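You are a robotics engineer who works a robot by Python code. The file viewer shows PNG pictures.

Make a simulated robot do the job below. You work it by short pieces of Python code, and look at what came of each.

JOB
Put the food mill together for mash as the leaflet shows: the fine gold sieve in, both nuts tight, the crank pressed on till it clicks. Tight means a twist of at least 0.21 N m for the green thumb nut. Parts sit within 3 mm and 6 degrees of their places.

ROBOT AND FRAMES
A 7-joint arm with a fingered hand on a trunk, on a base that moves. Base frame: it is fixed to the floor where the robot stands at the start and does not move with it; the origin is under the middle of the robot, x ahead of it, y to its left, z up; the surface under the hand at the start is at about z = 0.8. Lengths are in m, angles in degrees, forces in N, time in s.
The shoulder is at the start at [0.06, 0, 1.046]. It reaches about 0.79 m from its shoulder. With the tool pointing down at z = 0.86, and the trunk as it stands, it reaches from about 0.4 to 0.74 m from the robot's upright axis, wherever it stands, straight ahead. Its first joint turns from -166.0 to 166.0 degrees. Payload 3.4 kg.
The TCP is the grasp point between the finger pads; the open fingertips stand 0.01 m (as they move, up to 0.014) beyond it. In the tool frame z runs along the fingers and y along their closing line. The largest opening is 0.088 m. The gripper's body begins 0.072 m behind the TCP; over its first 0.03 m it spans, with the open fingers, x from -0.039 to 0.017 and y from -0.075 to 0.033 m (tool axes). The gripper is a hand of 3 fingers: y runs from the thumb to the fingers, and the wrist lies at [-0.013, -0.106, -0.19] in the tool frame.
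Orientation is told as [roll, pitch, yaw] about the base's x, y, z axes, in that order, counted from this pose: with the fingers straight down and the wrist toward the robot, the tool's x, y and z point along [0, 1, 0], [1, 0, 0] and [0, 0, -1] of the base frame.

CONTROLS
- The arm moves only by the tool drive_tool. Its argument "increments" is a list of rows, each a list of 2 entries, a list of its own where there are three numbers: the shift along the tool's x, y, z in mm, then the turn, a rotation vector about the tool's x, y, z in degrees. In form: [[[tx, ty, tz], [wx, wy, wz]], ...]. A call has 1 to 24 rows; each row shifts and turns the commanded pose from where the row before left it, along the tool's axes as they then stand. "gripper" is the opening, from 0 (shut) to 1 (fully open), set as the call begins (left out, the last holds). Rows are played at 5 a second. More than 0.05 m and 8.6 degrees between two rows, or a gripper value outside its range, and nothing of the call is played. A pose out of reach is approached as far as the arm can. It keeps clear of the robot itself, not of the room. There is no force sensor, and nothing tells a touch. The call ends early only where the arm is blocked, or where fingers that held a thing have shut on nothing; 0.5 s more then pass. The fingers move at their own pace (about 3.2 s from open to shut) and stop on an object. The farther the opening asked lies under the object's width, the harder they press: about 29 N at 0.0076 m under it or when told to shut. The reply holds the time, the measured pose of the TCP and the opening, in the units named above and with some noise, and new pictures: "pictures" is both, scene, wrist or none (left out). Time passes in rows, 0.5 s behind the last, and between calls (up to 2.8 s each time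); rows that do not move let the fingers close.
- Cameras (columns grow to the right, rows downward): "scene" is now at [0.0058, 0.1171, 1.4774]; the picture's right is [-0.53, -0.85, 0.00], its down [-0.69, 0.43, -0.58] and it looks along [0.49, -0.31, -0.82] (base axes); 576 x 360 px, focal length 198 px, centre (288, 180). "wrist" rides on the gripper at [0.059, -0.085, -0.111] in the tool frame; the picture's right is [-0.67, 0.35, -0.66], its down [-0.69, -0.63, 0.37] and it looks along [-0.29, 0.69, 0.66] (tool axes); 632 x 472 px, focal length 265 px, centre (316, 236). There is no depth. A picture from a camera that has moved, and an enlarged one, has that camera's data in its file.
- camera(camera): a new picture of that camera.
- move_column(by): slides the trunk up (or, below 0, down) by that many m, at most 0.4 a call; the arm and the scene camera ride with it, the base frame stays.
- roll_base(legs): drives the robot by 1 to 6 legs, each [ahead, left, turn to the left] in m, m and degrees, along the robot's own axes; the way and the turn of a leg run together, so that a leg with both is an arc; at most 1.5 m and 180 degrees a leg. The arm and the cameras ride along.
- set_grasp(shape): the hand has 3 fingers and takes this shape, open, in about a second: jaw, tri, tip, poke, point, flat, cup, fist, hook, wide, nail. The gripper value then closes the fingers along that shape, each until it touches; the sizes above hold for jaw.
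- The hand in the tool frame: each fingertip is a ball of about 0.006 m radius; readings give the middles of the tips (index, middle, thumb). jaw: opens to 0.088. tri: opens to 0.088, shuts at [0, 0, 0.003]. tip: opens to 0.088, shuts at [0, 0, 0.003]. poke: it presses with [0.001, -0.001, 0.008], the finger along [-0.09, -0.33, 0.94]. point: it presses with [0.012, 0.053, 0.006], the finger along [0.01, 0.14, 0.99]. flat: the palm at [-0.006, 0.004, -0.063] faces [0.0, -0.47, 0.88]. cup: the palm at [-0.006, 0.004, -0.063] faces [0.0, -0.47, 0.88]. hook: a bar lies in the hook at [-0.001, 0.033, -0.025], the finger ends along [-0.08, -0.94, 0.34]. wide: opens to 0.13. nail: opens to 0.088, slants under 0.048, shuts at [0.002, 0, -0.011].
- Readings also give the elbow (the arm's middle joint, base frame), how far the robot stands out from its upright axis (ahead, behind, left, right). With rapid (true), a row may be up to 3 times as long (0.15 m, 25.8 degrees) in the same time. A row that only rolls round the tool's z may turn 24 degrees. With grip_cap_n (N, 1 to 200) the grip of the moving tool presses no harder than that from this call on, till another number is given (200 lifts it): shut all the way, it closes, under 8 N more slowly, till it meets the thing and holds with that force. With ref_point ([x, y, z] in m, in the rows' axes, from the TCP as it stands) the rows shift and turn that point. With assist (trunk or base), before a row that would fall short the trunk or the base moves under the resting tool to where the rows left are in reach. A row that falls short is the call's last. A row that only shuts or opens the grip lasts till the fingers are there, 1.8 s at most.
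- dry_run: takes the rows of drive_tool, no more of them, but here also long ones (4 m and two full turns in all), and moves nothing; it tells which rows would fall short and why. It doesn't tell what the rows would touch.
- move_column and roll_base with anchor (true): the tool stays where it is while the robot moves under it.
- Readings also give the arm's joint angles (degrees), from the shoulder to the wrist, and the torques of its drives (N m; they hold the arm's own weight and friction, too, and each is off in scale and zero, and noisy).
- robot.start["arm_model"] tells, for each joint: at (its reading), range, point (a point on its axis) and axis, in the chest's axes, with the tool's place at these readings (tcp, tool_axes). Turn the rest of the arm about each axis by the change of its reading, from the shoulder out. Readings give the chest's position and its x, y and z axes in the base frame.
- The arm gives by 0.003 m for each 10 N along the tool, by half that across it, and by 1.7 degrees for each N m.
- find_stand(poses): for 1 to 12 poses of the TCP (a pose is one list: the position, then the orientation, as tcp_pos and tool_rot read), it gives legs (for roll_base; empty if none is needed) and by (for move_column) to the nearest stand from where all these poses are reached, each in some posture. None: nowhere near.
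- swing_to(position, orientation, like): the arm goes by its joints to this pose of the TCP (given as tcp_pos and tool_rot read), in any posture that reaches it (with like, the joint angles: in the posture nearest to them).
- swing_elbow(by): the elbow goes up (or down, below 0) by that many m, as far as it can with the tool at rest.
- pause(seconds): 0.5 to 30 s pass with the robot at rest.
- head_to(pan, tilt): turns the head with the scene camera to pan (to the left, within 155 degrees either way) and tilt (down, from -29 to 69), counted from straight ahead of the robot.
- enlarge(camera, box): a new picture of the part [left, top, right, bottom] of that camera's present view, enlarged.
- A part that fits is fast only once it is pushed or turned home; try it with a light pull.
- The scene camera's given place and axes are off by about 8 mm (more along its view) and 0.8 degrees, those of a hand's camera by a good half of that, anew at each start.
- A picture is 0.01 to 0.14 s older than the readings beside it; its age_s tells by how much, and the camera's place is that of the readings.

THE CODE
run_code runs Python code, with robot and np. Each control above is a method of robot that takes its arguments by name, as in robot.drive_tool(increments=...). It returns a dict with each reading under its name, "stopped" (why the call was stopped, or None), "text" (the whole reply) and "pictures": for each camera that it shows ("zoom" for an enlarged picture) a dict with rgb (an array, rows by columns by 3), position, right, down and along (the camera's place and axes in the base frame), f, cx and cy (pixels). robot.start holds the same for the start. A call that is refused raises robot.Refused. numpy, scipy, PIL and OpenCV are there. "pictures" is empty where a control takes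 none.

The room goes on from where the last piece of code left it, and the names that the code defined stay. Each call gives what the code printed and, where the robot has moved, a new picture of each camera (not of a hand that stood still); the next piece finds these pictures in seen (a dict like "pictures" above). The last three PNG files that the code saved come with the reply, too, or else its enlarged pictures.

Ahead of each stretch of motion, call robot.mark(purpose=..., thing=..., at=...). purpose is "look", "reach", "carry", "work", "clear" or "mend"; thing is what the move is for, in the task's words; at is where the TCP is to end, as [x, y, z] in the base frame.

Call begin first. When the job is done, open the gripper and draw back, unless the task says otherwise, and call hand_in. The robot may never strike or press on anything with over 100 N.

Request:
begin()

```text
The code runs in /workdir/runs/start0.
time: 0.0
tcp_pos: [0.4652, -0.0105, 1.0573]
tool_rot: [0.0, 0.1, 0.0]
finger_gap: 0.0878
shape: jaw
fingertips: [[0.0047, 0.0491, 0.0017], [-0.0082, 0.0498, 0.0028], [-0.0003, -0.0502, 0.0006]]
joint angles: [-3.0, -8.9, -6.8, 116.3, 2.4, 35.6, -5.5]
joint torques: [-0.06, -3.66, -0.07, -4.26, 0.09, -0.59, 0.03]
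elbow: [0.0584, -0.0031, 1.3078]
trunk travel left (down, up): [-0.519, 0.071]
robot x, y, heading: [0.0019, 0.0027, -0.0]
stands out: [0.529, 0.245, 0.237, 0.236]
chest position: [-0.0011, -0.001, 1.046]
chest axes: [[1.0, 0.0, 0.0005], [0.0, 1.0, -0.0005], [-0.0005, 0.0005, 1.0]]
head pan, tilt: [-32.0, 54.7]
at 0 s; pictures: scene, wrist
```

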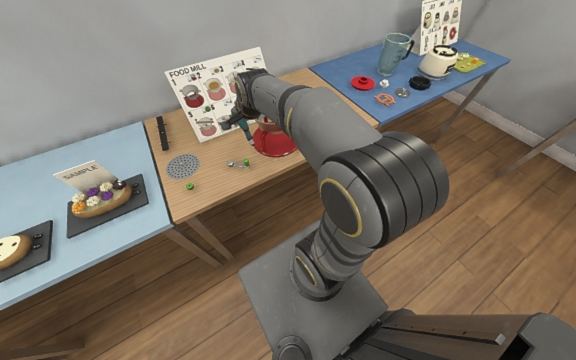

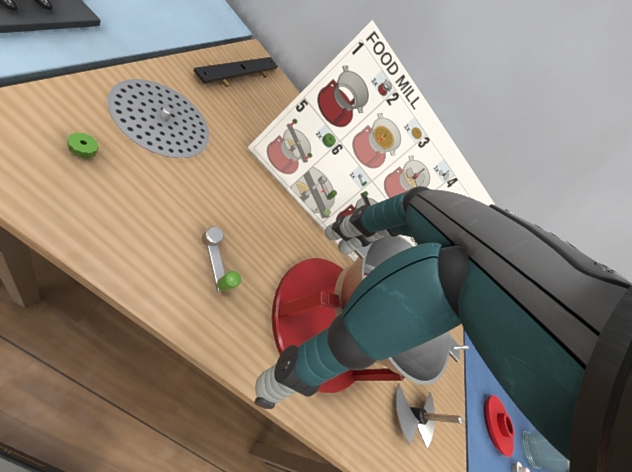

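```python
from PIL import Image
import json
print(robot.start.keys())
print(robot.start['arm_model'])
def save(p,name):
    Image.fromarray(np.asarray(p['rgb']).astype(np.uint8)).save(name)
r=robot.enlarge(camera='wrist',box=[240,10,500,250]); print(r['text'], r['pictures'].keys()); save(r['pictures']['zoom'],'a.png')
r=robot.enlarge(camera='scene',box=[150,35,330,200]); save(r['pictures']['zoom'],'b.png')
r=robot.enlarge(camera='scene',box=[160,40,270,145]); save(r['pictures']['zoom'],'c.png')
print({k:v for k,v in r['pictures']['zoom'].items() if k!='rgb'})
```

```text
dict_keys(['stopped', 'text', 'time', 'tcp_pos', 'tool_rot', 'finger_gap', 'shape', 'fingertips', 'joint angles', 'joint torques', 'elbow', 'trunk travel left (down, up)', 'robot x, y, heading', 'stands out', 'chest position', 'chest axes', 'head pan, tilt', 'pictures', 'arm_model'])
{'at': [-3.03, -8.88, -6.82, 116.33, 2.39, 35.58, -5.53], 'range': [[-164.0, 164.0], [-84.0, 118.0], [-147.0, 147.0], [2.0, 147.0], [-164.0, 164.0], [-115.0, 115.0], [-172.0, 172.0]], 'point': [[0.0605, -0.0004, -0.1532], [0.0605, -0.0005, 0.0003], [0.0485, -0.0012, 0.0775], [0.0543, -0.0051, 0.2628], [0.1592, -0.0119, 0.2655], [0.3602, -0.0237, 0.2018], [0.4023, -0.0237, 0.1459]], 'axis': [[-0.0005, 0.0005, -1.0], [-0.0529, 0.9986, 0.0005], [-0.1536, -0.0087, 0.9881], [0.0646, 0.9977, 0.0188], [0.9518, -0.056, -0.3015], [0.0771, 0.9953, 0.0586], [0.6014, 0.0004, -0.799]], 'slides': [False, False, False, False, False, False, False], 'tcp': [0.466, -0.0109, 0.012], 'tool_axes': [[0.0, 1.0, 0.0006], [1.0, 0.0, -0.0006], [-0.0006, 0.0006, -1.0]]}
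1.97 times; it has an f, cx and cy of its own dict_keys(['zoom'])
{'position': array([0.0058, 0.1171, 1.4774]), 'right': array([-5.302e-01, -8.479e-01,  1.000e-04]), 'down': array([-0.6915,  0.4323, -0.5788]), 'along': array([ 0.4906, -0.307 , -0.8155]), 'f': 679.5, 'cx': 538.3, 'cy': 480.0, 'age_s': 0.044}
at 0 s; pictures: a.png, b.png, c.png
```

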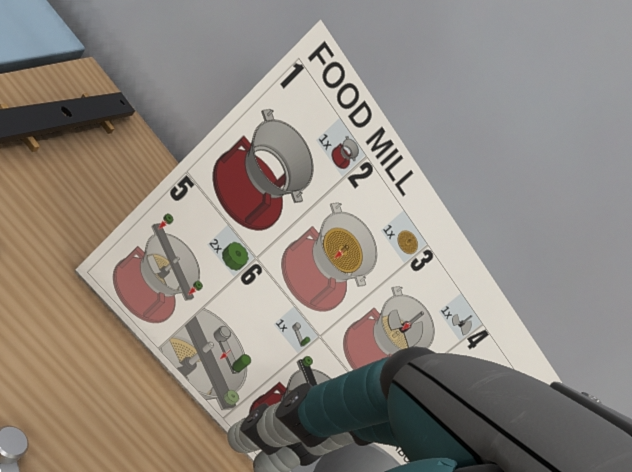

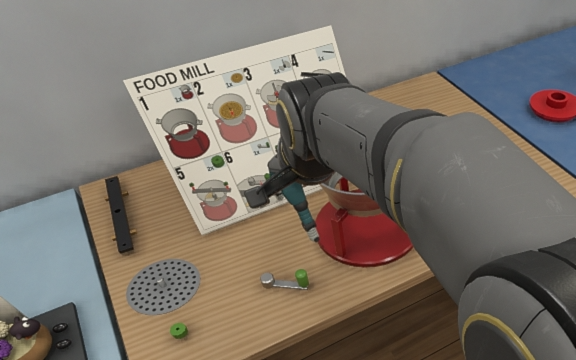

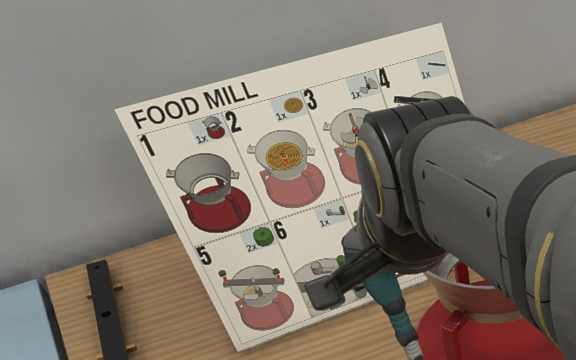

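```python
def zoom(cam,box,name):
    r=robot.enlarge(camera=cam,box=[int(b) for b in box]); p=r['pictures']['zoom']; save(p,name); return p
zoom('wrist',[260,220,500,460],'a.png')
zoom('wrist',[50,40,290,220],'b.png')
zoom('wrist',[350,330,490,460],'c.png')
```

```text
at 0 s; pictures: a.png, b.png, c.png
```

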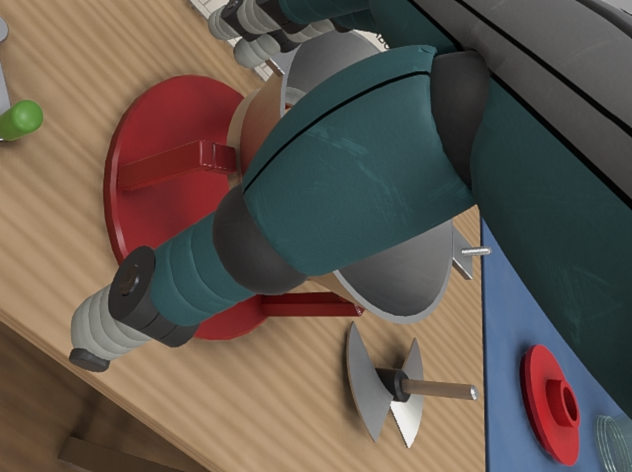

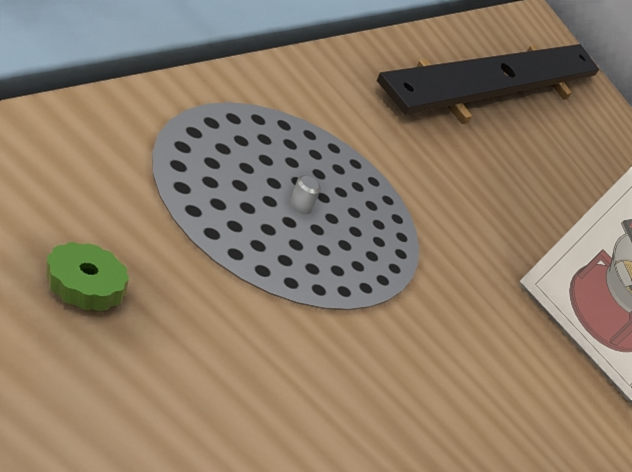

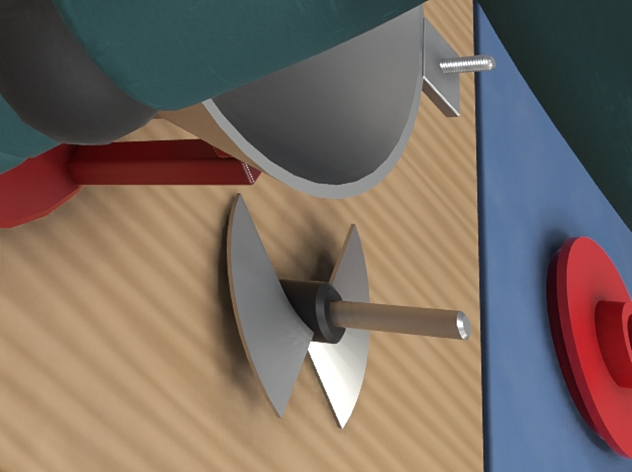

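```python
import cv2
from scipy.spatial.transform import Rotation as Rot
np.set_printoptions(precision=4,suppress=True,linewidth=160)
def ray(p,u,v):
    d=np.array(p['along'])+np.array(p['right'])*(u-p['cx'])/p['f']+np.array(p['down'])*(v-p['cy'])/p['f']
    return np.array(p['position']),d/np.linalg.norm(d)
def onz(p,u,v,z):
    o,d=ray(p,u,v); return o+d*(z-o[2])/d[2]
def proj(p,X):
    X=np.asarray(X,float)-np.array(p['position']); z=X@np.array(p['along'])
    return np.stack([p['cx']+p['f']*(X@np.array(p['right']))/z,p['cy']+p['f']*(X@np.array(p['down']))/z],-1)
def tri(*obs):
    A=np.zeros((3,3));b=np.zeros(3);rs=[]
    for p,u,v in obs:
        o,d=ray(p,u,v);M=np.eye(3)-np.outer(d,d);A+=M;b+=M@o;rs.append((M,o))
    X=np.linalg.solve(A,b); return X,[round(float(np.linalg.norm(M@(X-o))),4) for M,o in rs]
S0=robot.camera(camera='scene')['pictures']['scene'];W0=robot.camera(camera='wrist')['pictures']['wrist']
print({k:v for k,v in W0.items() if k!='rgb'})
for n,s,w in [('nut',(189.7,186),(83,143)),('greypin',(182.5,164),(166.5,111)),('crankhub',(230,163),(213,236)),('knob',(246.3,161),(232,279))]:
    print(n,tri((S0,*s),(W0,*w)),onz(S0,*s,0.81),onz(W0,*w,0.81))
for n,w in [('paddle',(418,413)),('shafttop',(462,420)),('stud',(466,348))]:
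    print(n,[onz(W0,*w,z) for z in (0.8,0.85,0.9,0.95)])
for s in [(143,121),(173,222),(308,68),(380,126),(196,142),(275,145),(165,150),(160,117)]: print(s,onz(S0,*s,0.8))
def ortho(p,z,x0,x1,y0,y1,res=0.001):
    xs=np.arange(x1,x0,-res);ys=np.arange(y1,y0,-res)
    X=np.stack(np.broadcast_arrays(xs[:,None],ys[None,:],z),-1)
    uv=proj(p,X).astype(np.float32)
    return cv2.remap(np.asarray(p['rgb']).astype(np.uint8),uv[...,0]-0.5,uv[...,1]-0.5,cv2.INTER_CUBIC)
Image.fromarray(ortho(W0,0.8,0.25,0.85,-0.5,0.5)).save('a.png')
Image.fromarray(ortho(S0,0.8,0.25,0.85,-0.5,0.5)).save('b.png')
```

```text
{'position': array([0.3806, 0.0497, 1.1696]), 'right': array([ 0.3473, -0.6701,  0.656 ]), 'down': array([-0.6295, -0.6851, -0.3665]), 'along': array([ 0.695 , -0.2858, -0.6598]), 'f': 264.9, 'cx': 316.0, 'cy': 236.0, 'age_s': 0.052}
nut (array([0.5633, 0.2126, 0.8412]), [0.0019, 0.0019]) [0.5927 0.2185 0.81  ] [0.5787 0.2263 0.81  ]
greypin (array([0.6797, 0.2058, 0.85  ]), [0.0017, 0.0017]) [0.7251 0.2121 0.81  ] [0.7146 0.2241 0.81  ]
crankhub (array([0.5619, 0.0415, 0.8734]), [0.0001, 0.0001]) [0.6202 0.0335 0.81  ] [0.6007 0.0398 0.81  ]
knob (array([ 0.5322, -0.0125,  0.8786]), [0.0043, 0.0043]) [ 0.5928 -0.0322  0.81  ] [ 0.5678 -0.0219  0.81  ]
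paddle [array([ 0.6119, -0.518 ,  0.8   ]), array([ 0.5806, -0.4412,  0.85  ]), array([ 0.5493, -0.3644,  0.9   ]), array([ 0.518 , -0.2876,  0.95  ])]
shafttop [array([ 0.6809, -0.7065,  0.8   ]), array([ 0.6403, -0.6042,  0.85  ]), array([ 0.5996, -0.5019,  0.9   ]), array([ 0.559 , -0.3996,  0.95  ])]
stud [array([ 0.9021, -0.7465,  0.8   ]), array([ 0.8316, -0.6388,  0.85  ]), array([ 0.761, -0.531,  0.9  ]), array([ 0.6905, -0.4233,  0.95  ])]
(143, 121) [1.1477 0.3115 0.8   ]
(173, 222) [0.4763 0.3168 0.8   ]
(308, 68) [ 1.154  -0.7662  0.8   ]
(380, 126) [ 0.4516 -0.7257  0.8   ]
(196, 142) [0.8416 0.1207 0.8   ]
(275, 145) [ 0.6207 -0.1941  0.8   ]
(165, 150) [0.8659 0.2602 0.8   ]
(160, 117) [1.135  0.2278 0.8   ]
at 0 s; pictures: a.png, b.png
```

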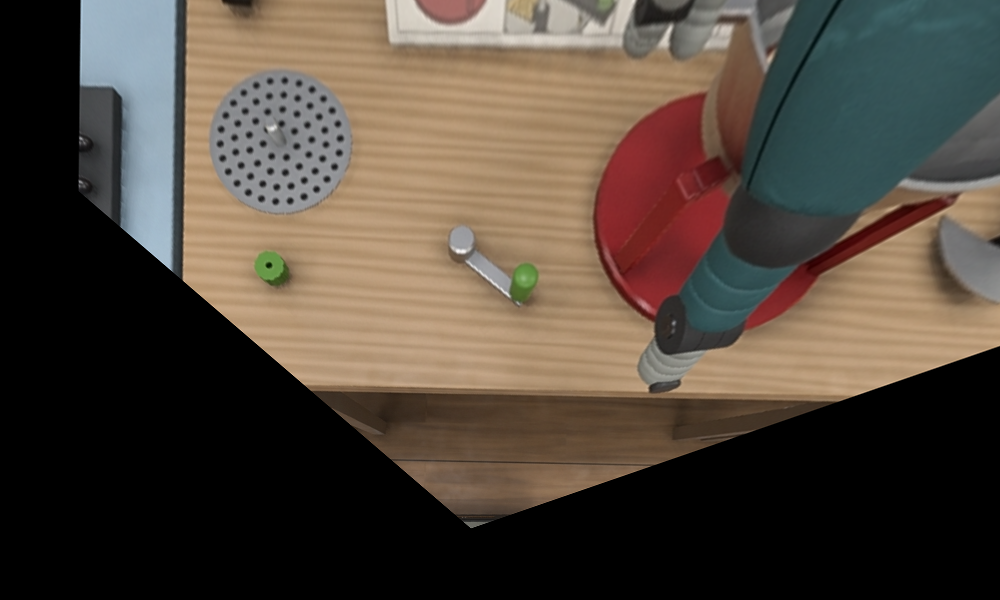

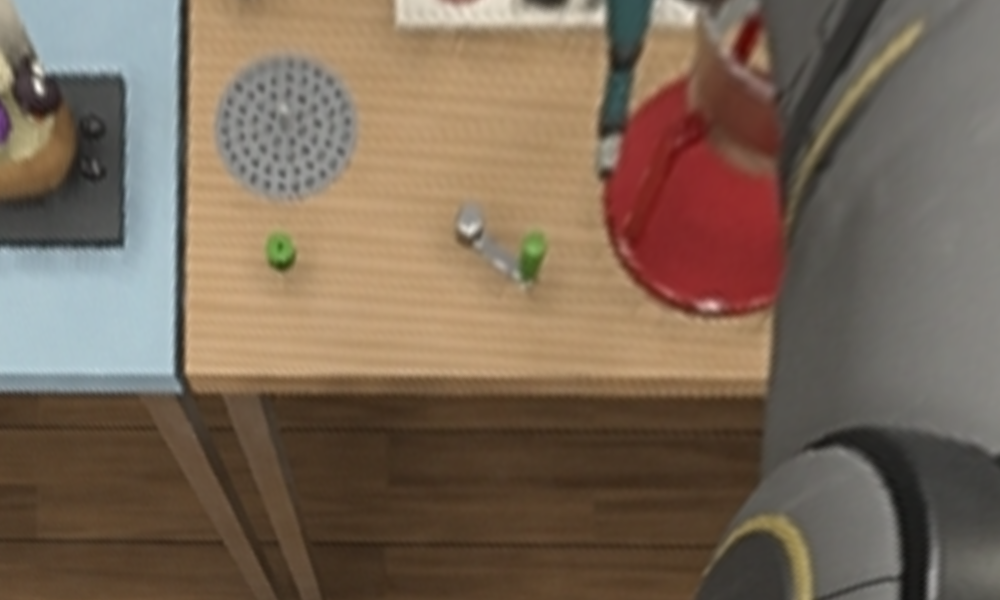

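```python
import time,pickle
SN={}
def snap(cam,name,k=None,box=None):
    W,H=(632,472) if cam=='wrist' else (576,360)
    k=k or (4 if cam=='wrist' else 6)
    w,h=W//k,H//k
    img=np.zeros((H*k,W*k,3),np.uint8);P=[]
    for j in range(k):
        for i in range(k):
            b=[i*w,j*h,(i+1)*w,(j+1)*h]
            if box is not None and (b[2]<=box[0] or b[0]>=box[2] or b[3]<=box[1] or b[1]>=box[3]): continue
            p=robot.enlarge(camera=cam,box=b)['pictures']['zoom']
            img[j*H:(j+1)*H,i*W:(i+1)*W]=p['rgb']
            P.append(np.r_[p['position'],p['right'],p['down'],p['along'],p['f'],p['cx']+i*W,p['cy']+j*H])
    P=np.array(P);m=P.mean(0)
    d=dict(rgb=img,position=m[:3],right=m[3:6],down=m[6:9],along=m[9:12],f=m[12],cx=m[13],cy=m[14],sd=P.std(0),k=k)
    SN[name]=d;return d
t=time.time()
w0=snap('wrist','w0');print(time.time()-t,{k:v for k,v in w0.items() if k!='rgb'})
s0=snap('scene','s0',box=[100,0,400,240]);print(time.time()-t,{k:v for k,v in s0.items() if k!='rgb'})
def crop(p,box,name,scale=1,grid=0):
    x0,y0,x1,y1=[int(b) for b in box]
    im=np.asarray(Image.fromarray(p['rgb']).crop((x0,y0,x1,y1)).resize((int((x1-x0)*scale),int((y1-y0)*scale)),Image.BICUBIC)).copy()
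    if grid:
        for x in range((x0//grid+1)*grid,x1,grid):
            X=int((x-x0)*scale);cv2.line(im,(X,0),(X,8),(255,255,0),1);cv2.putText(im,str(x),(X-14,20),0,0.38,(255,255,0),1)
        for y in range((y0//grid+1)*grid,y1,grid):
            Y=int((y-y0)*scale);cv2.line(im,(0,Y),(8,Y),(255,255,0),1);cv2.putText(im,str(y),(10,Y+4),0,0.38,(255,255,0),1)
    if name: Image.fromarray(im).save(name)
    return im
crop(s0,[800,250,1900,1350],'a.png',1,100)
crop(w0,[200,150,1300,1250],'b.png',1,100)
print(onz(S0,239,268,0.78),onz(S0,239,268,0.81))
print(robot.camera(camera='wrist').keys())
```

```text
7.604760646820068 {'position': array([0.3806, 0.0497, 1.1696]), 'right': array([ 0.3473, -0.6701,  0.656 ]), 'down': array([-0.6295, -0.6851, -0.3665]), 'along': array([ 0.695 , -0.2858, -0.6598]), 'f': np.float64(1059.6000000000001), 'cx': np.float64(1264.0), 'cy': np.float64(944.0), 'sd': array([0., 0., 0., 0., 0., 0., 0., 0., 0., 0., 0., 0., 0., 0., 0.]), 'k': 4}
14.296322107315063 {'position': array([0.0058, 0.1171, 1.4774]), 'right': array([-0.5302, -0.8479,  0.0001]), 'down': array([-0.6915,  0.4323, -0.5788]), 'along': array([ 0.4906, -0.307 , -0.8155]), 'f': np.float64(1189.2000000000003), 'cx': np.float64(1728.0), 'cy': np.float64(1080.0), 'sd': array([0., 0., 0., 0., 0., 0., 0., 0., 0., 0., 0., 0., 0., 0., 0.]), 'k': 6}
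[0.2104 0.1786 0.78  ] [0.2016 0.1759 0.81  ]
dict_keys(['stopped', 'text', 'taken', 'pictures'])
at 0 s; pictures: a.png, b.png
```

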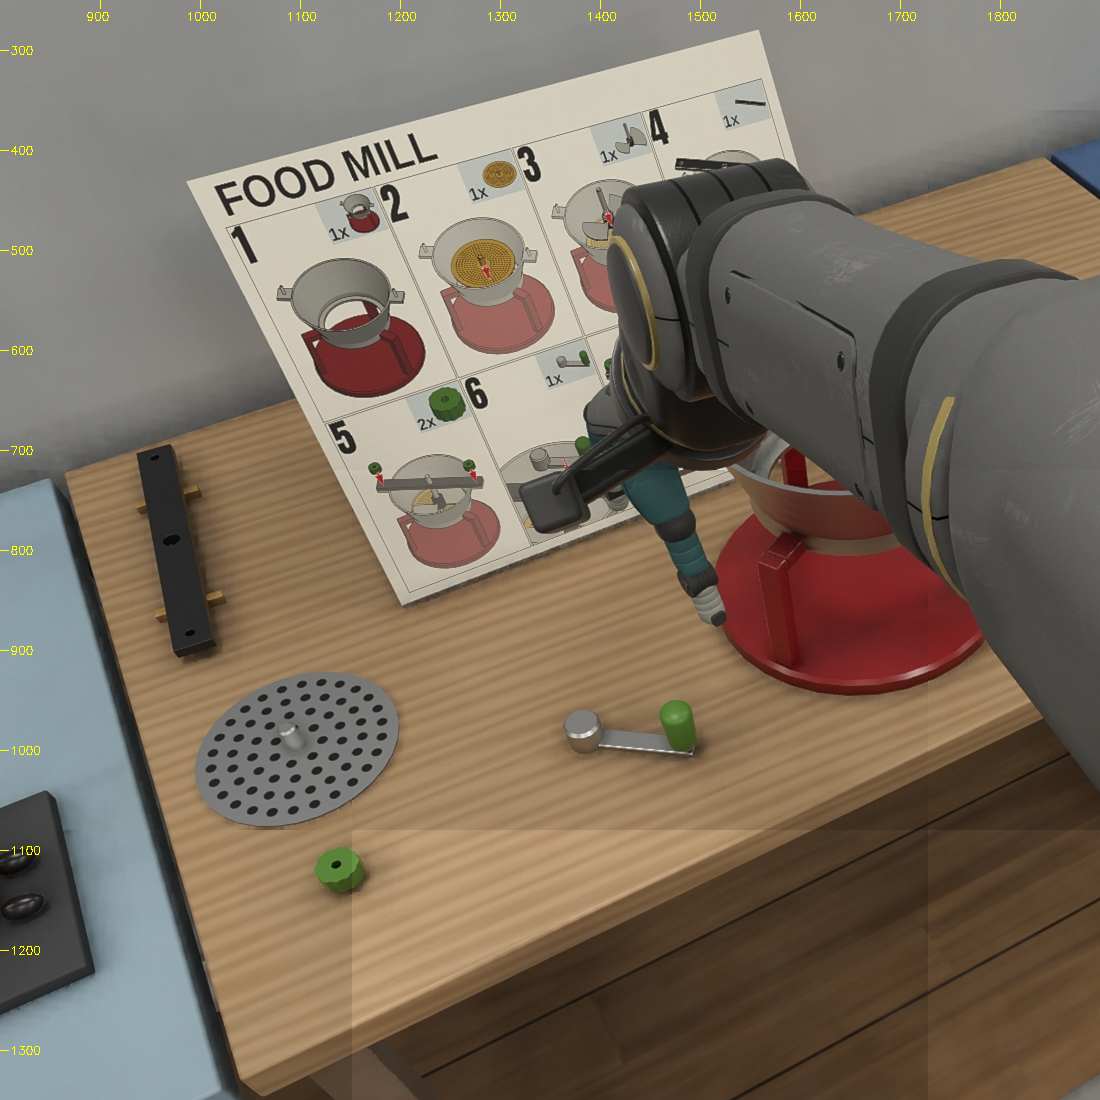

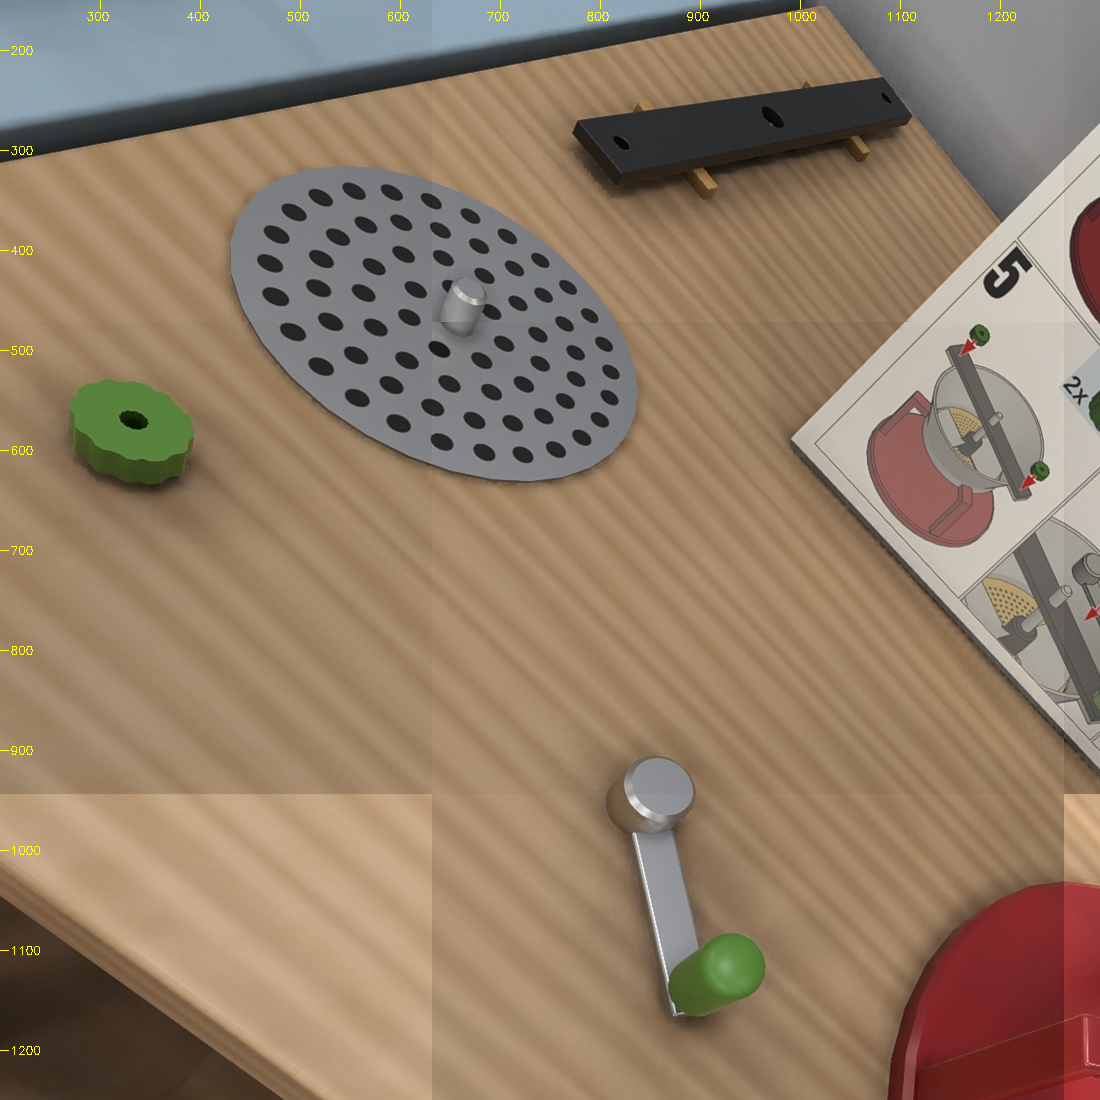

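```python
robot.mark(purpose='reach',thing='fine gold sieve',at=[0.545,-0.46,1.057])
r=robot.roll_base(legs=[[0.08,-0.45,0]]);print(r['text']);last=r
```

```text
time: 2.8
tcp_pos: [0.545, -0.4582, 1.0575]
tool_rot: [-0.1, 0.0, -0.1]
finger_gap: 0.0877
shape: jaw
fingertips: [[0.0047, 0.0491, 0.0017], [-0.0082, 0.0498, 0.0028], [-0.0003, -0.0502, 0.0006]]
joint angles: [-3.0, -8.8, -6.8, 116.3, 2.4, 35.5, -5.5]
joint torques: [0.24, -3.89, -0.03, -4.17, -0.03, -0.66, 0.06]
elbow: [0.1314, -0.4533, 1.3082]
trunk travel left (down, up): [-0.519, 0.071]
robot x, y, heading: [0.0796, -0.4481, -0.3]
stands out: [0.529, 0.25, 0.262, 0.262]
chest position: [0.0781, -0.4485, 1.0451]
chest axes: [[1.0, -0.0015, 0.0006], [0.0015, 1.0, -0.0011], [-0.0006, 0.0011, 1.0]]
head pan, tilt: [-32.0, 54.7]
at 3 s; pictures: scene, wrist
```

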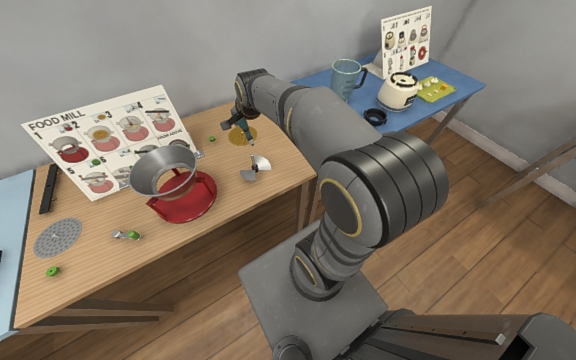

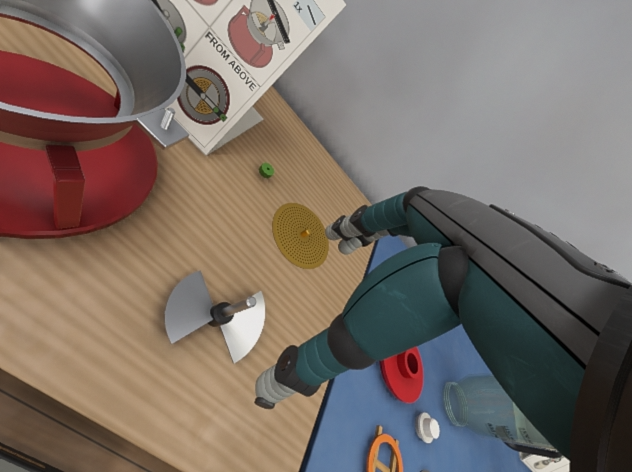

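```python
w1=snap('wrist','w1');s1=snap('scene','s1',box=[0,60,380,340])
w0['st']=s0['st']={k:v for k,v in robot.start.items() if k!='pictures'}
w1['st']=s1['st']={k:v for k,v in last.items() if k!='pictures'}
crop(s1,[100,480,1350,1400],'a.png',1,100)
crop(w1,[0,0,1450,1500],'b.png',0.8,100)
crop(s1,[750,700,1750,1400],'c.png',1.3,100)
for p in (w1,s1):print({k:v for k,v in p.items() if k not in('rgb','st','sd')})
```

```text
{'position': array([ 0.4596, -0.3994,  1.1695]), 'right': array([ 0.3484, -0.6689,  0.6565]), 'down': array([-0.6303, -0.6857, -0.3642]), 'along': array([ 0.6938, -0.2869, -0.6605]), 'f': np.float64(1059.6000000000001), 'cx': np.float64(1264.0), 'cy': np.float64(944.0), 'k': 4}
{'position': array([ 0.085 , -0.3311,  1.4774]), 'right': array([-0.5314, -0.8471,  0.0006]), 'down': array([-0.6908,  0.433 , -0.579 ]), 'along': array([ 0.4903, -0.3081, -0.8153]), 'f': np.float64(1189.2000000000003), 'cx': np.float64(1728.0), 'cy': np.float64(1080.0), 'k': 6}
at 3 s; pictures: a.png, b.png, c.png
```

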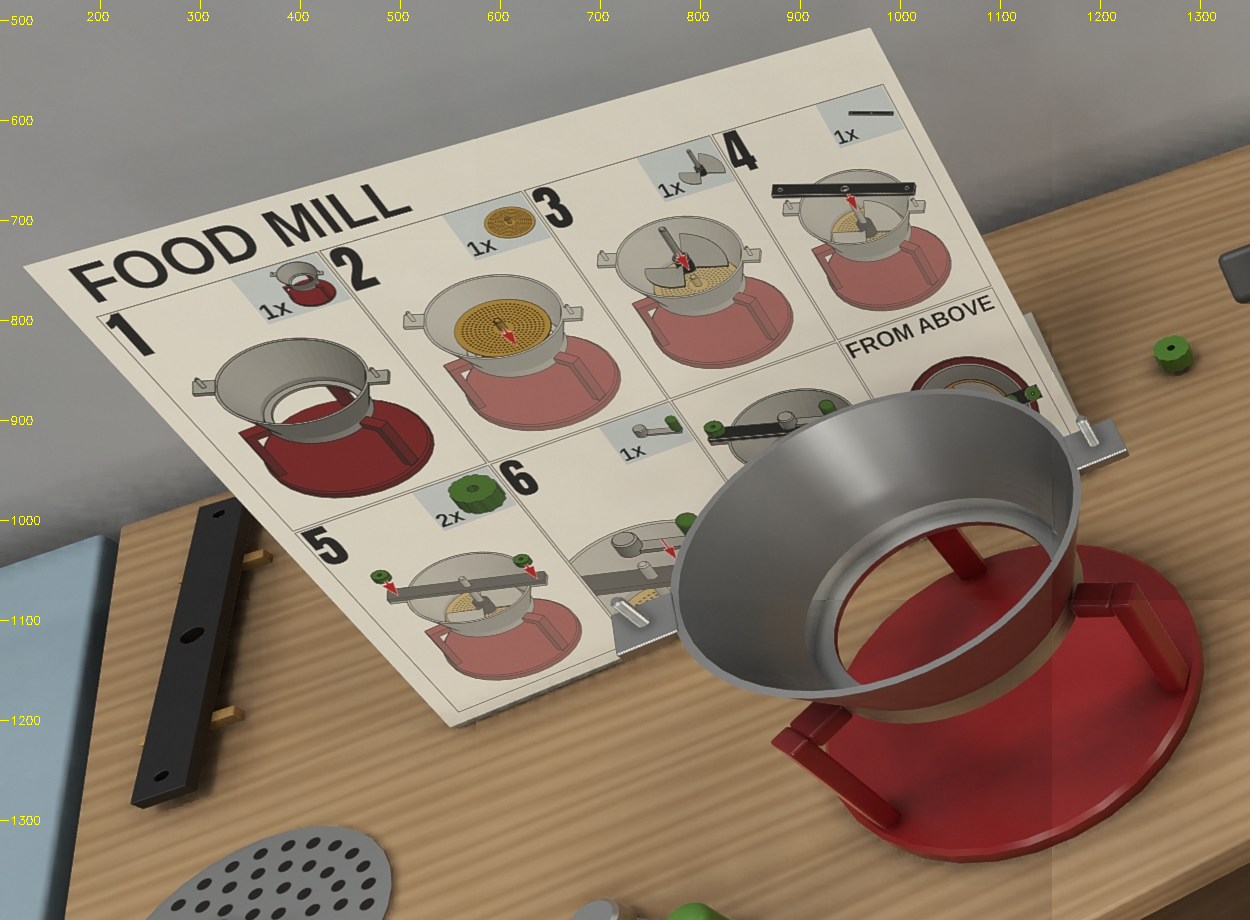

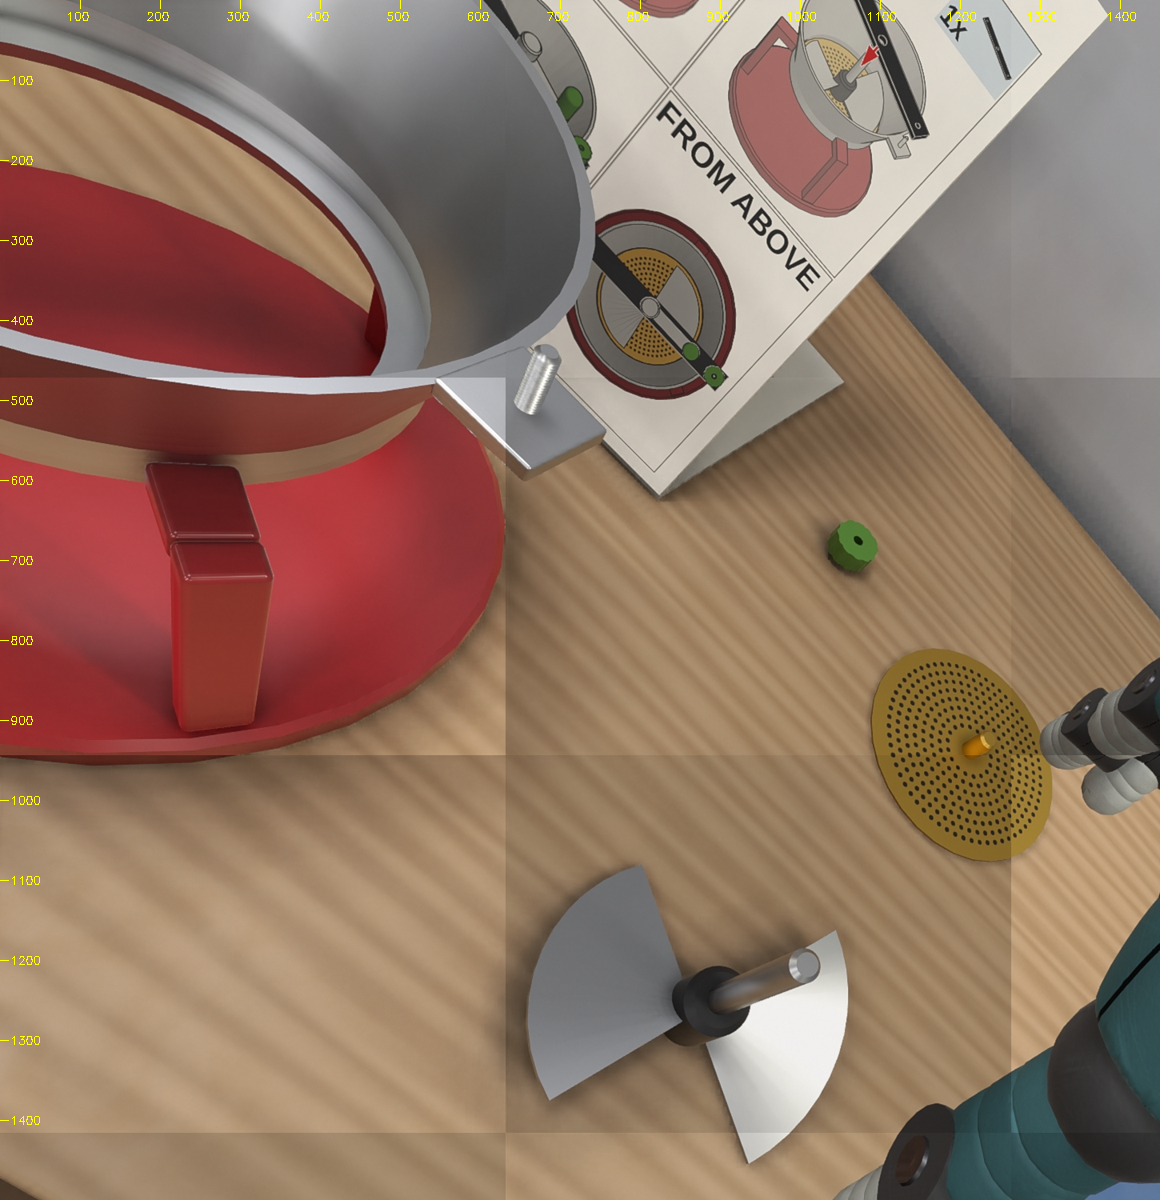

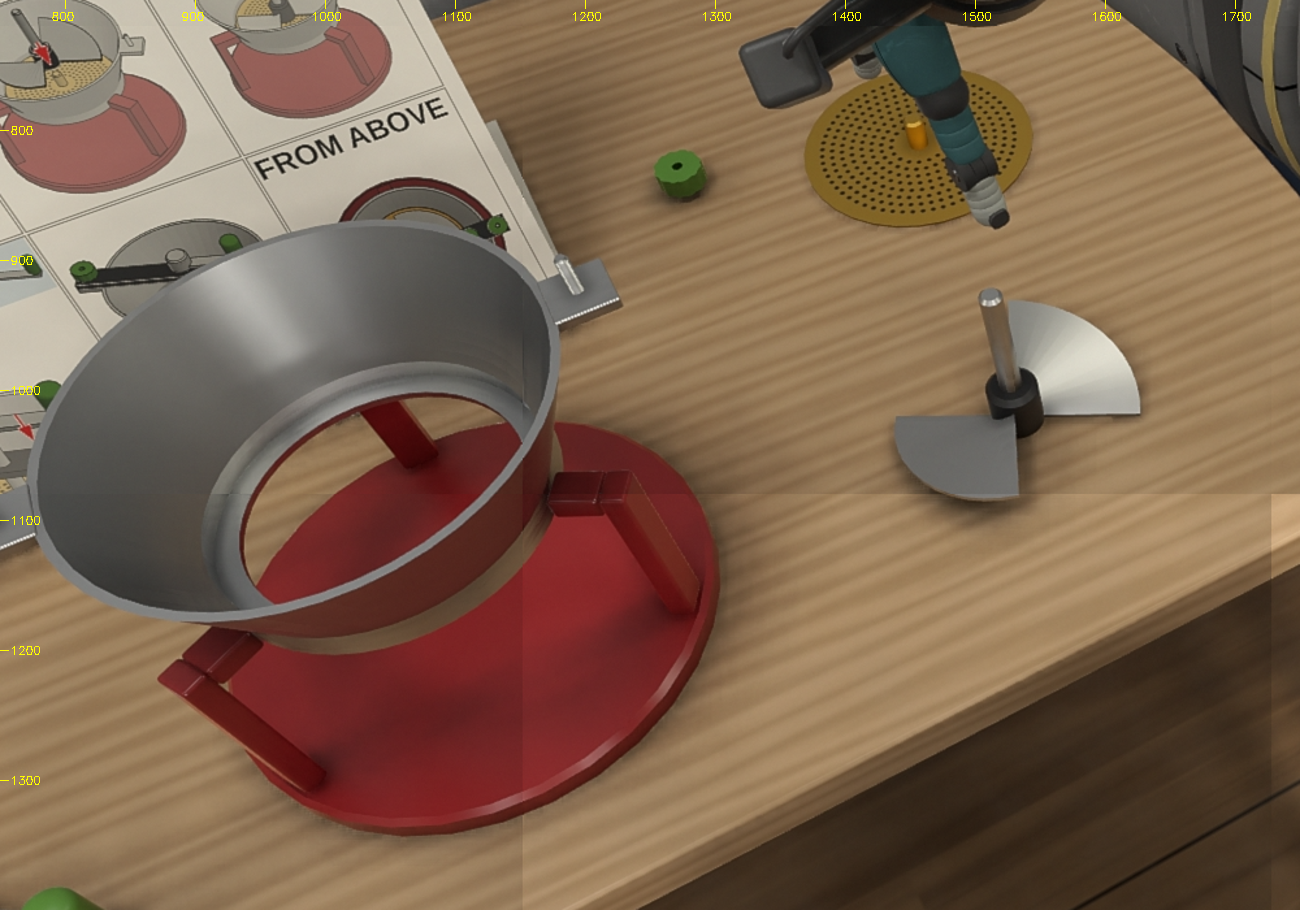

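```python
OBS={
's0':dict(nut1=(1136.5,1114.5),gpin=(1087.5,979),hub=(1381.5,973),bn=(990,883),bc=(971.5,790),bf=(955,707.5),ltl=(987,432),ltr=(1559,280),lbl=(1202,852)),
'w0':dict(nut1=(333.5,570),gpin=(668.5,439),hub=(860.5,935),bn=(821,292.5),bc=(972.5,267),bf=(1086,248),lbl=(991,589),ltl=(1491,80),studR=(1871,1390),shaft=(1843,1679)),
's1':dict(bn=(261,1256),bc=(292,1115),bf=(318.5,993.5),ltl=(124,747),ltr=(970,508),lbl=(551,1205),studR=(1181,899),studL=(716,1081),nut2=(1270.5,828),pin=(1452.5,793),shaft=(1511,927),nut1=(309,1622),hub=(692,1395),gpin=(335,1408)),
'w1':dict(studR=(685,440),nut2=(1073,675.5),pin=(1231,926),shaft=(1007,1205),lbr=(824,617),ltr=(1383,11)),
}
def sheet(items,name,half=30,sc=4,cols=5):
    tiles=[]
    for v,n,uv in items:
        x0,y0=int(uv[0])-half,int(uv[1])-half
        im=crop(SN[v],[x0,y0,x0+2*half,y0+2*half],None,sc)
        c=(int(round((uv[0]-x0)*sc)),int(round((uv[1]-y0)*sc)))
        cv2.drawMarker(im,c,(255,0,255),cv2.MARKER_CROSS,12,1)
        cv2.putText(im,'%s %s %.1f,%.1f'%(v,n,*uv),(2,12),0,0.42,(255,255,0),1);tiles.append(im)
    while len(tiles)%cols: tiles.append(np.zeros_like(tiles[0]))
    Image.fromarray(np.vstack([np.hstack(tiles[i:i+cols]) for i in range(0,len(tiles),cols)])).save(name)
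def vs(*views): return [(v,n,uv) for v in views for n,uv in OBS[v].items()]
sheet(vs('s0','w0'),'a.png');sheet(vs('s1','w1'),'b.png')
```

```text
at 3 s; pictures: a.png, b.png
```

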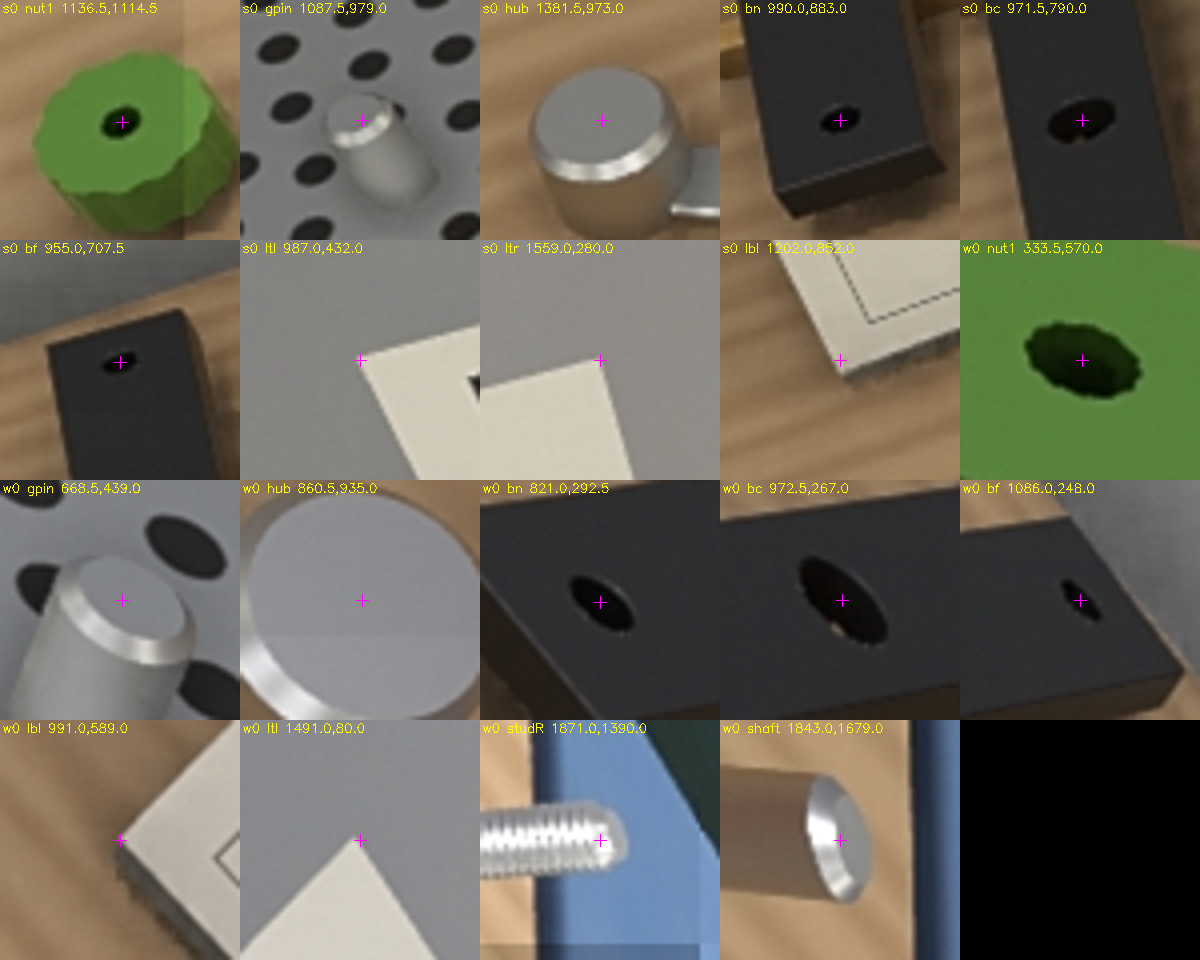

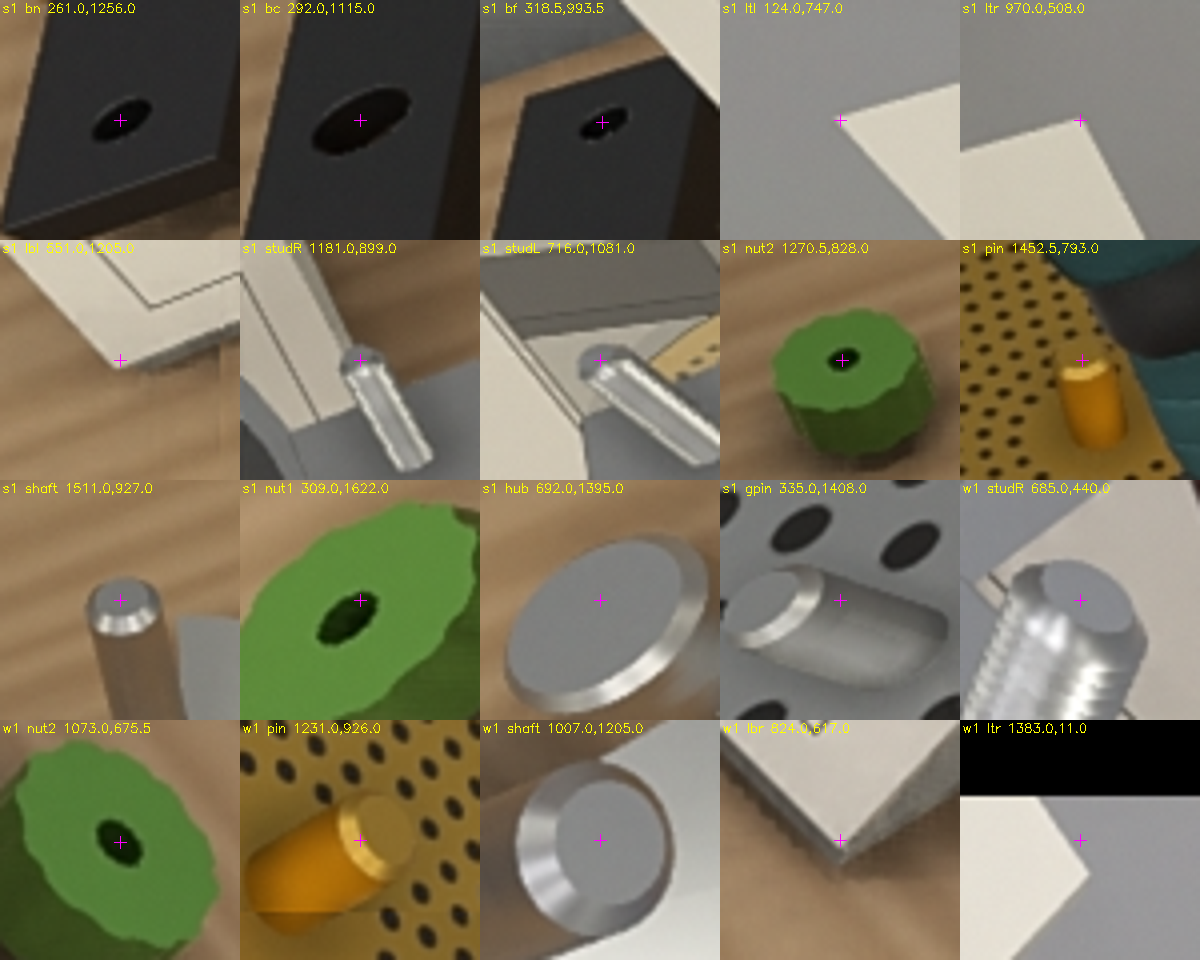

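```python
OBS['s0'].update(nut1=(1136.2,1114.5),gpin=(1086,977),hub=(1381.7,971.8),lbl=(1202.5,855.5),ltr=(1559,279.5))
OBS['w0'].update(gpin=(670,438.5),hub=(861.5,935),studR=(1876,1390),shaft=(1846.5,1680),lbl=(991,589.5),ltl=(1490.5,79))
OBS['s1'].update(ltl=(123,746.5),ltr=(970.5,507.5),lbl=(550,1207.5),studR=(1181,898),studL=(715,1080),nut1=(305.7,1626.5),hub=(690.3,1398.5),gpin=(316.3,1408.3),pin=(1452.5,792.5),bn=(261.5,1256),bf=(319,993.5),shaft=(1511.7,926.7))
OBS['w1'].update(studR=(686.7,439),pin=(1236.5,924),shaft=(1009.3,1205.7),ltr=(1385.5,19.3))
from scipy.optimize import least_squares
def Rof(p):
    M=np.stack([p['right'],p['down'],p['along']],1);U,_,V=np.linalg.svd(M);return U@V
CAL={'s':np.zeros(6),'w':np.zeros(6)};VN={};PTS={}
def corr(p,c,n=np.zeros(6)):
    R=Rof(p);pos=np.array(p['position'])+R@c[:3]+n[:3]
    R=Rot.from_rotvec(n[3:]).as_matrix()@R@Rot.from_rotvec(c[3:]).as_matrix()
    q=dict(p);q.update(position=pos,right=R[:,0],down=R[:,1],along=R[:,2]);return q
def V(name): return corr(SN[name],CAL[name[0]],VN.get(name,np.zeros(6)))
def BA(extra=None,verbose=True):
    views=list(OBS);cnt={}
    for v in views:
        for n in OBS[v]: cnt.setdefault(n,[]).append(v)
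    names=[n for n in cnt if len(cnt[n])>1]
    X0=[tri(*[(V(v),*OBS[v][n]) for v in cnt[n]])[0] for n in names]
    x0=np.r_[CAL['s'],CAL['w'],np.zeros(6*len(views)),np.ravel(X0)]
    def un(x): return {'s':x[:6],'w':x[6:12]},dict(zip(views,x[12:12+6*len(views)].reshape(-1,6))),dict(zip(names,x[12+6*len(views):].reshape(-1,3)))
    def f(x,rep=False):
        c,vn,P=un(x);r=[c['s'][:3]/0.007,c['s'][3:]/0.012,c['w'][:3]/0.004,c['w'][3:]/0.007]
        for v in views:
            r+=[vn[v][:3]/0.0005,vn[v][3:]/0.0012];q=corr(SN[v],c[v[0]],vn[v])
            ns=[n for n in OBS[v] if n in P]
            if not ns: continue
            e=proj(q,np.array([P[n] for n in ns]))-np.array([OBS[v][n] for n in ns]);r.append(e.ravel()/0.7)
            if rep: print(v,'noise',np.round(vn[v][:3]*1e3,1),np.round(np.degrees(vn[v][3:]),2),{n:round(float(np.linalg.norm(a)),1) for n,a in zip(ns,e) if np.linalg.norm(a)>1.0})
        if extra: r.append(np.ravel(extra(c,P)))
        return np.concatenate(r)
    s=least_squares(f,x0,x_scale=0.001,loss='soft_l1',f_scale=2)
    c,vn,P=un(s.x);CAL.update(c);VN.update(vn);PTS.update(P)
    sd=np.sqrt(np.diag(np.linalg.inv(s.jac.T@s.jac)));sc,_,sP=un(sd)
    if verbose:
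        f(s.x,True)
        for k in c: print(k,np.round(c[k][:3]*1e3,1),np.round(np.degrees(c[k][3:]),2),'sd',np.round(sc[k][:3]*1e3,1),np.round(np.degrees(sc[k][3:]),2))
        for n in names: print(n,P[n],np.round(sP[n]*1e3,1))
def ex(c,P): return [(P['bn'][2]-P['bf'][2])/0.0003,(P['bn'][2]-P['bc'][2])/0.0003,(P['nut1'][2]-P['nut2'][2])/0.0003,(P['gpin'][2]-P['pin'][2])/0.0003]
BA(ex)
def Rtool(rot): return Rot.from_euler('xyz',rot,degrees=True).as_matrix()@np.array([[0,1,0],[1,0,0],[0,0,-1.]]).T
def tipsimg(name,out,box=[900,700,1700,1700],sc=1):
    p=SN[name];st=p['st'];im=p['rgb'].copy()
    for q,col in ((p,(255,0,0)),(corr(p,CAL['w']),(255,255,0))):
        for t in st['fingertips']:
            X=np.array(st['tcp_pos'])+Rtool(st['tool_rot'])@np.array(t)
            d=X-q['position'];d/=np.linalg.norm(d);a=np.cross(d,[0,0,1]);a/=np.linalg.norm(a);b=np.cross(d,a)
            th=np.linspace(0,2*np.pi,40)[:,None]
            cv2.polylines(im,[np.round(proj(q,X+0.006*(np.cos(th)*a+np.sin(th)*b))).astype(np.int32)],True,col,1)
    crop({'rgb':im},box,out,sc,100)
tipsimg('w1','a.png')
```

```text
s0 noise [ 0.  0. -0.] [ 0.02  0.01 -0.  ] {'hub': 1.1}
w0 noise [-0.  -0.  -0.1] [-0.02  0.05  0.01] {}
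s1 noise [-0. -0.  0.] [-0.01 -0.   -0.  ] {}
w1 noise [0.  0.  0.2] [ 0.03 -0.04 -0.02] {}
s [0.4 1.9 4.8] [-0.98 -0.27  0.5 ] sd [3.6 3.8 3.7] [0.19 0.17 0.14]
w [ 0.8 -0.6 -1.3] [-0.11 -0.38  0.16] sd [3.5 3.5 3.6] [0.19 0.17 0.14]
nut1 [0.5714 0.2235 0.8218] [4.1 3.7 4.1]
gpin [0.7008 0.2193 0.8265] [4.2 3.7 4.3]
hub [0.5947 0.0418 0.8247] [4.  3.7 3.9]
bn [0.8385 0.2557 0.8211] [4.2 3.8 4.8]
bc [0.9525 0.2443 0.8211] [4.5 3.8 4.8]
bf [1.0664 0.2328 0.8211] [5.  3.9 4.8]
ltl [0.941  0.1073 1.0714] [4.  3.7 4.5]
ltr [ 0.9326 -0.3124  1.0711] [4.  3.7 4.3]
lbl [0.7915 0.1106 0.8112] [4.2 3.7 4.3]
studR [ 0.6204 -0.317   1.0013] [3.7 3.6 3.8]
shaft [ 0.5909 -0.4839  0.9048] [3.9 3.6 3.8]
nut2 [ 0.8585 -0.3936  0.8218] [4.8 3.8 4.1]
pin [ 0.8134 -0.5285  0.8265] [4.5 3.9 4.3]
at 3 s; pictures: a.png
```

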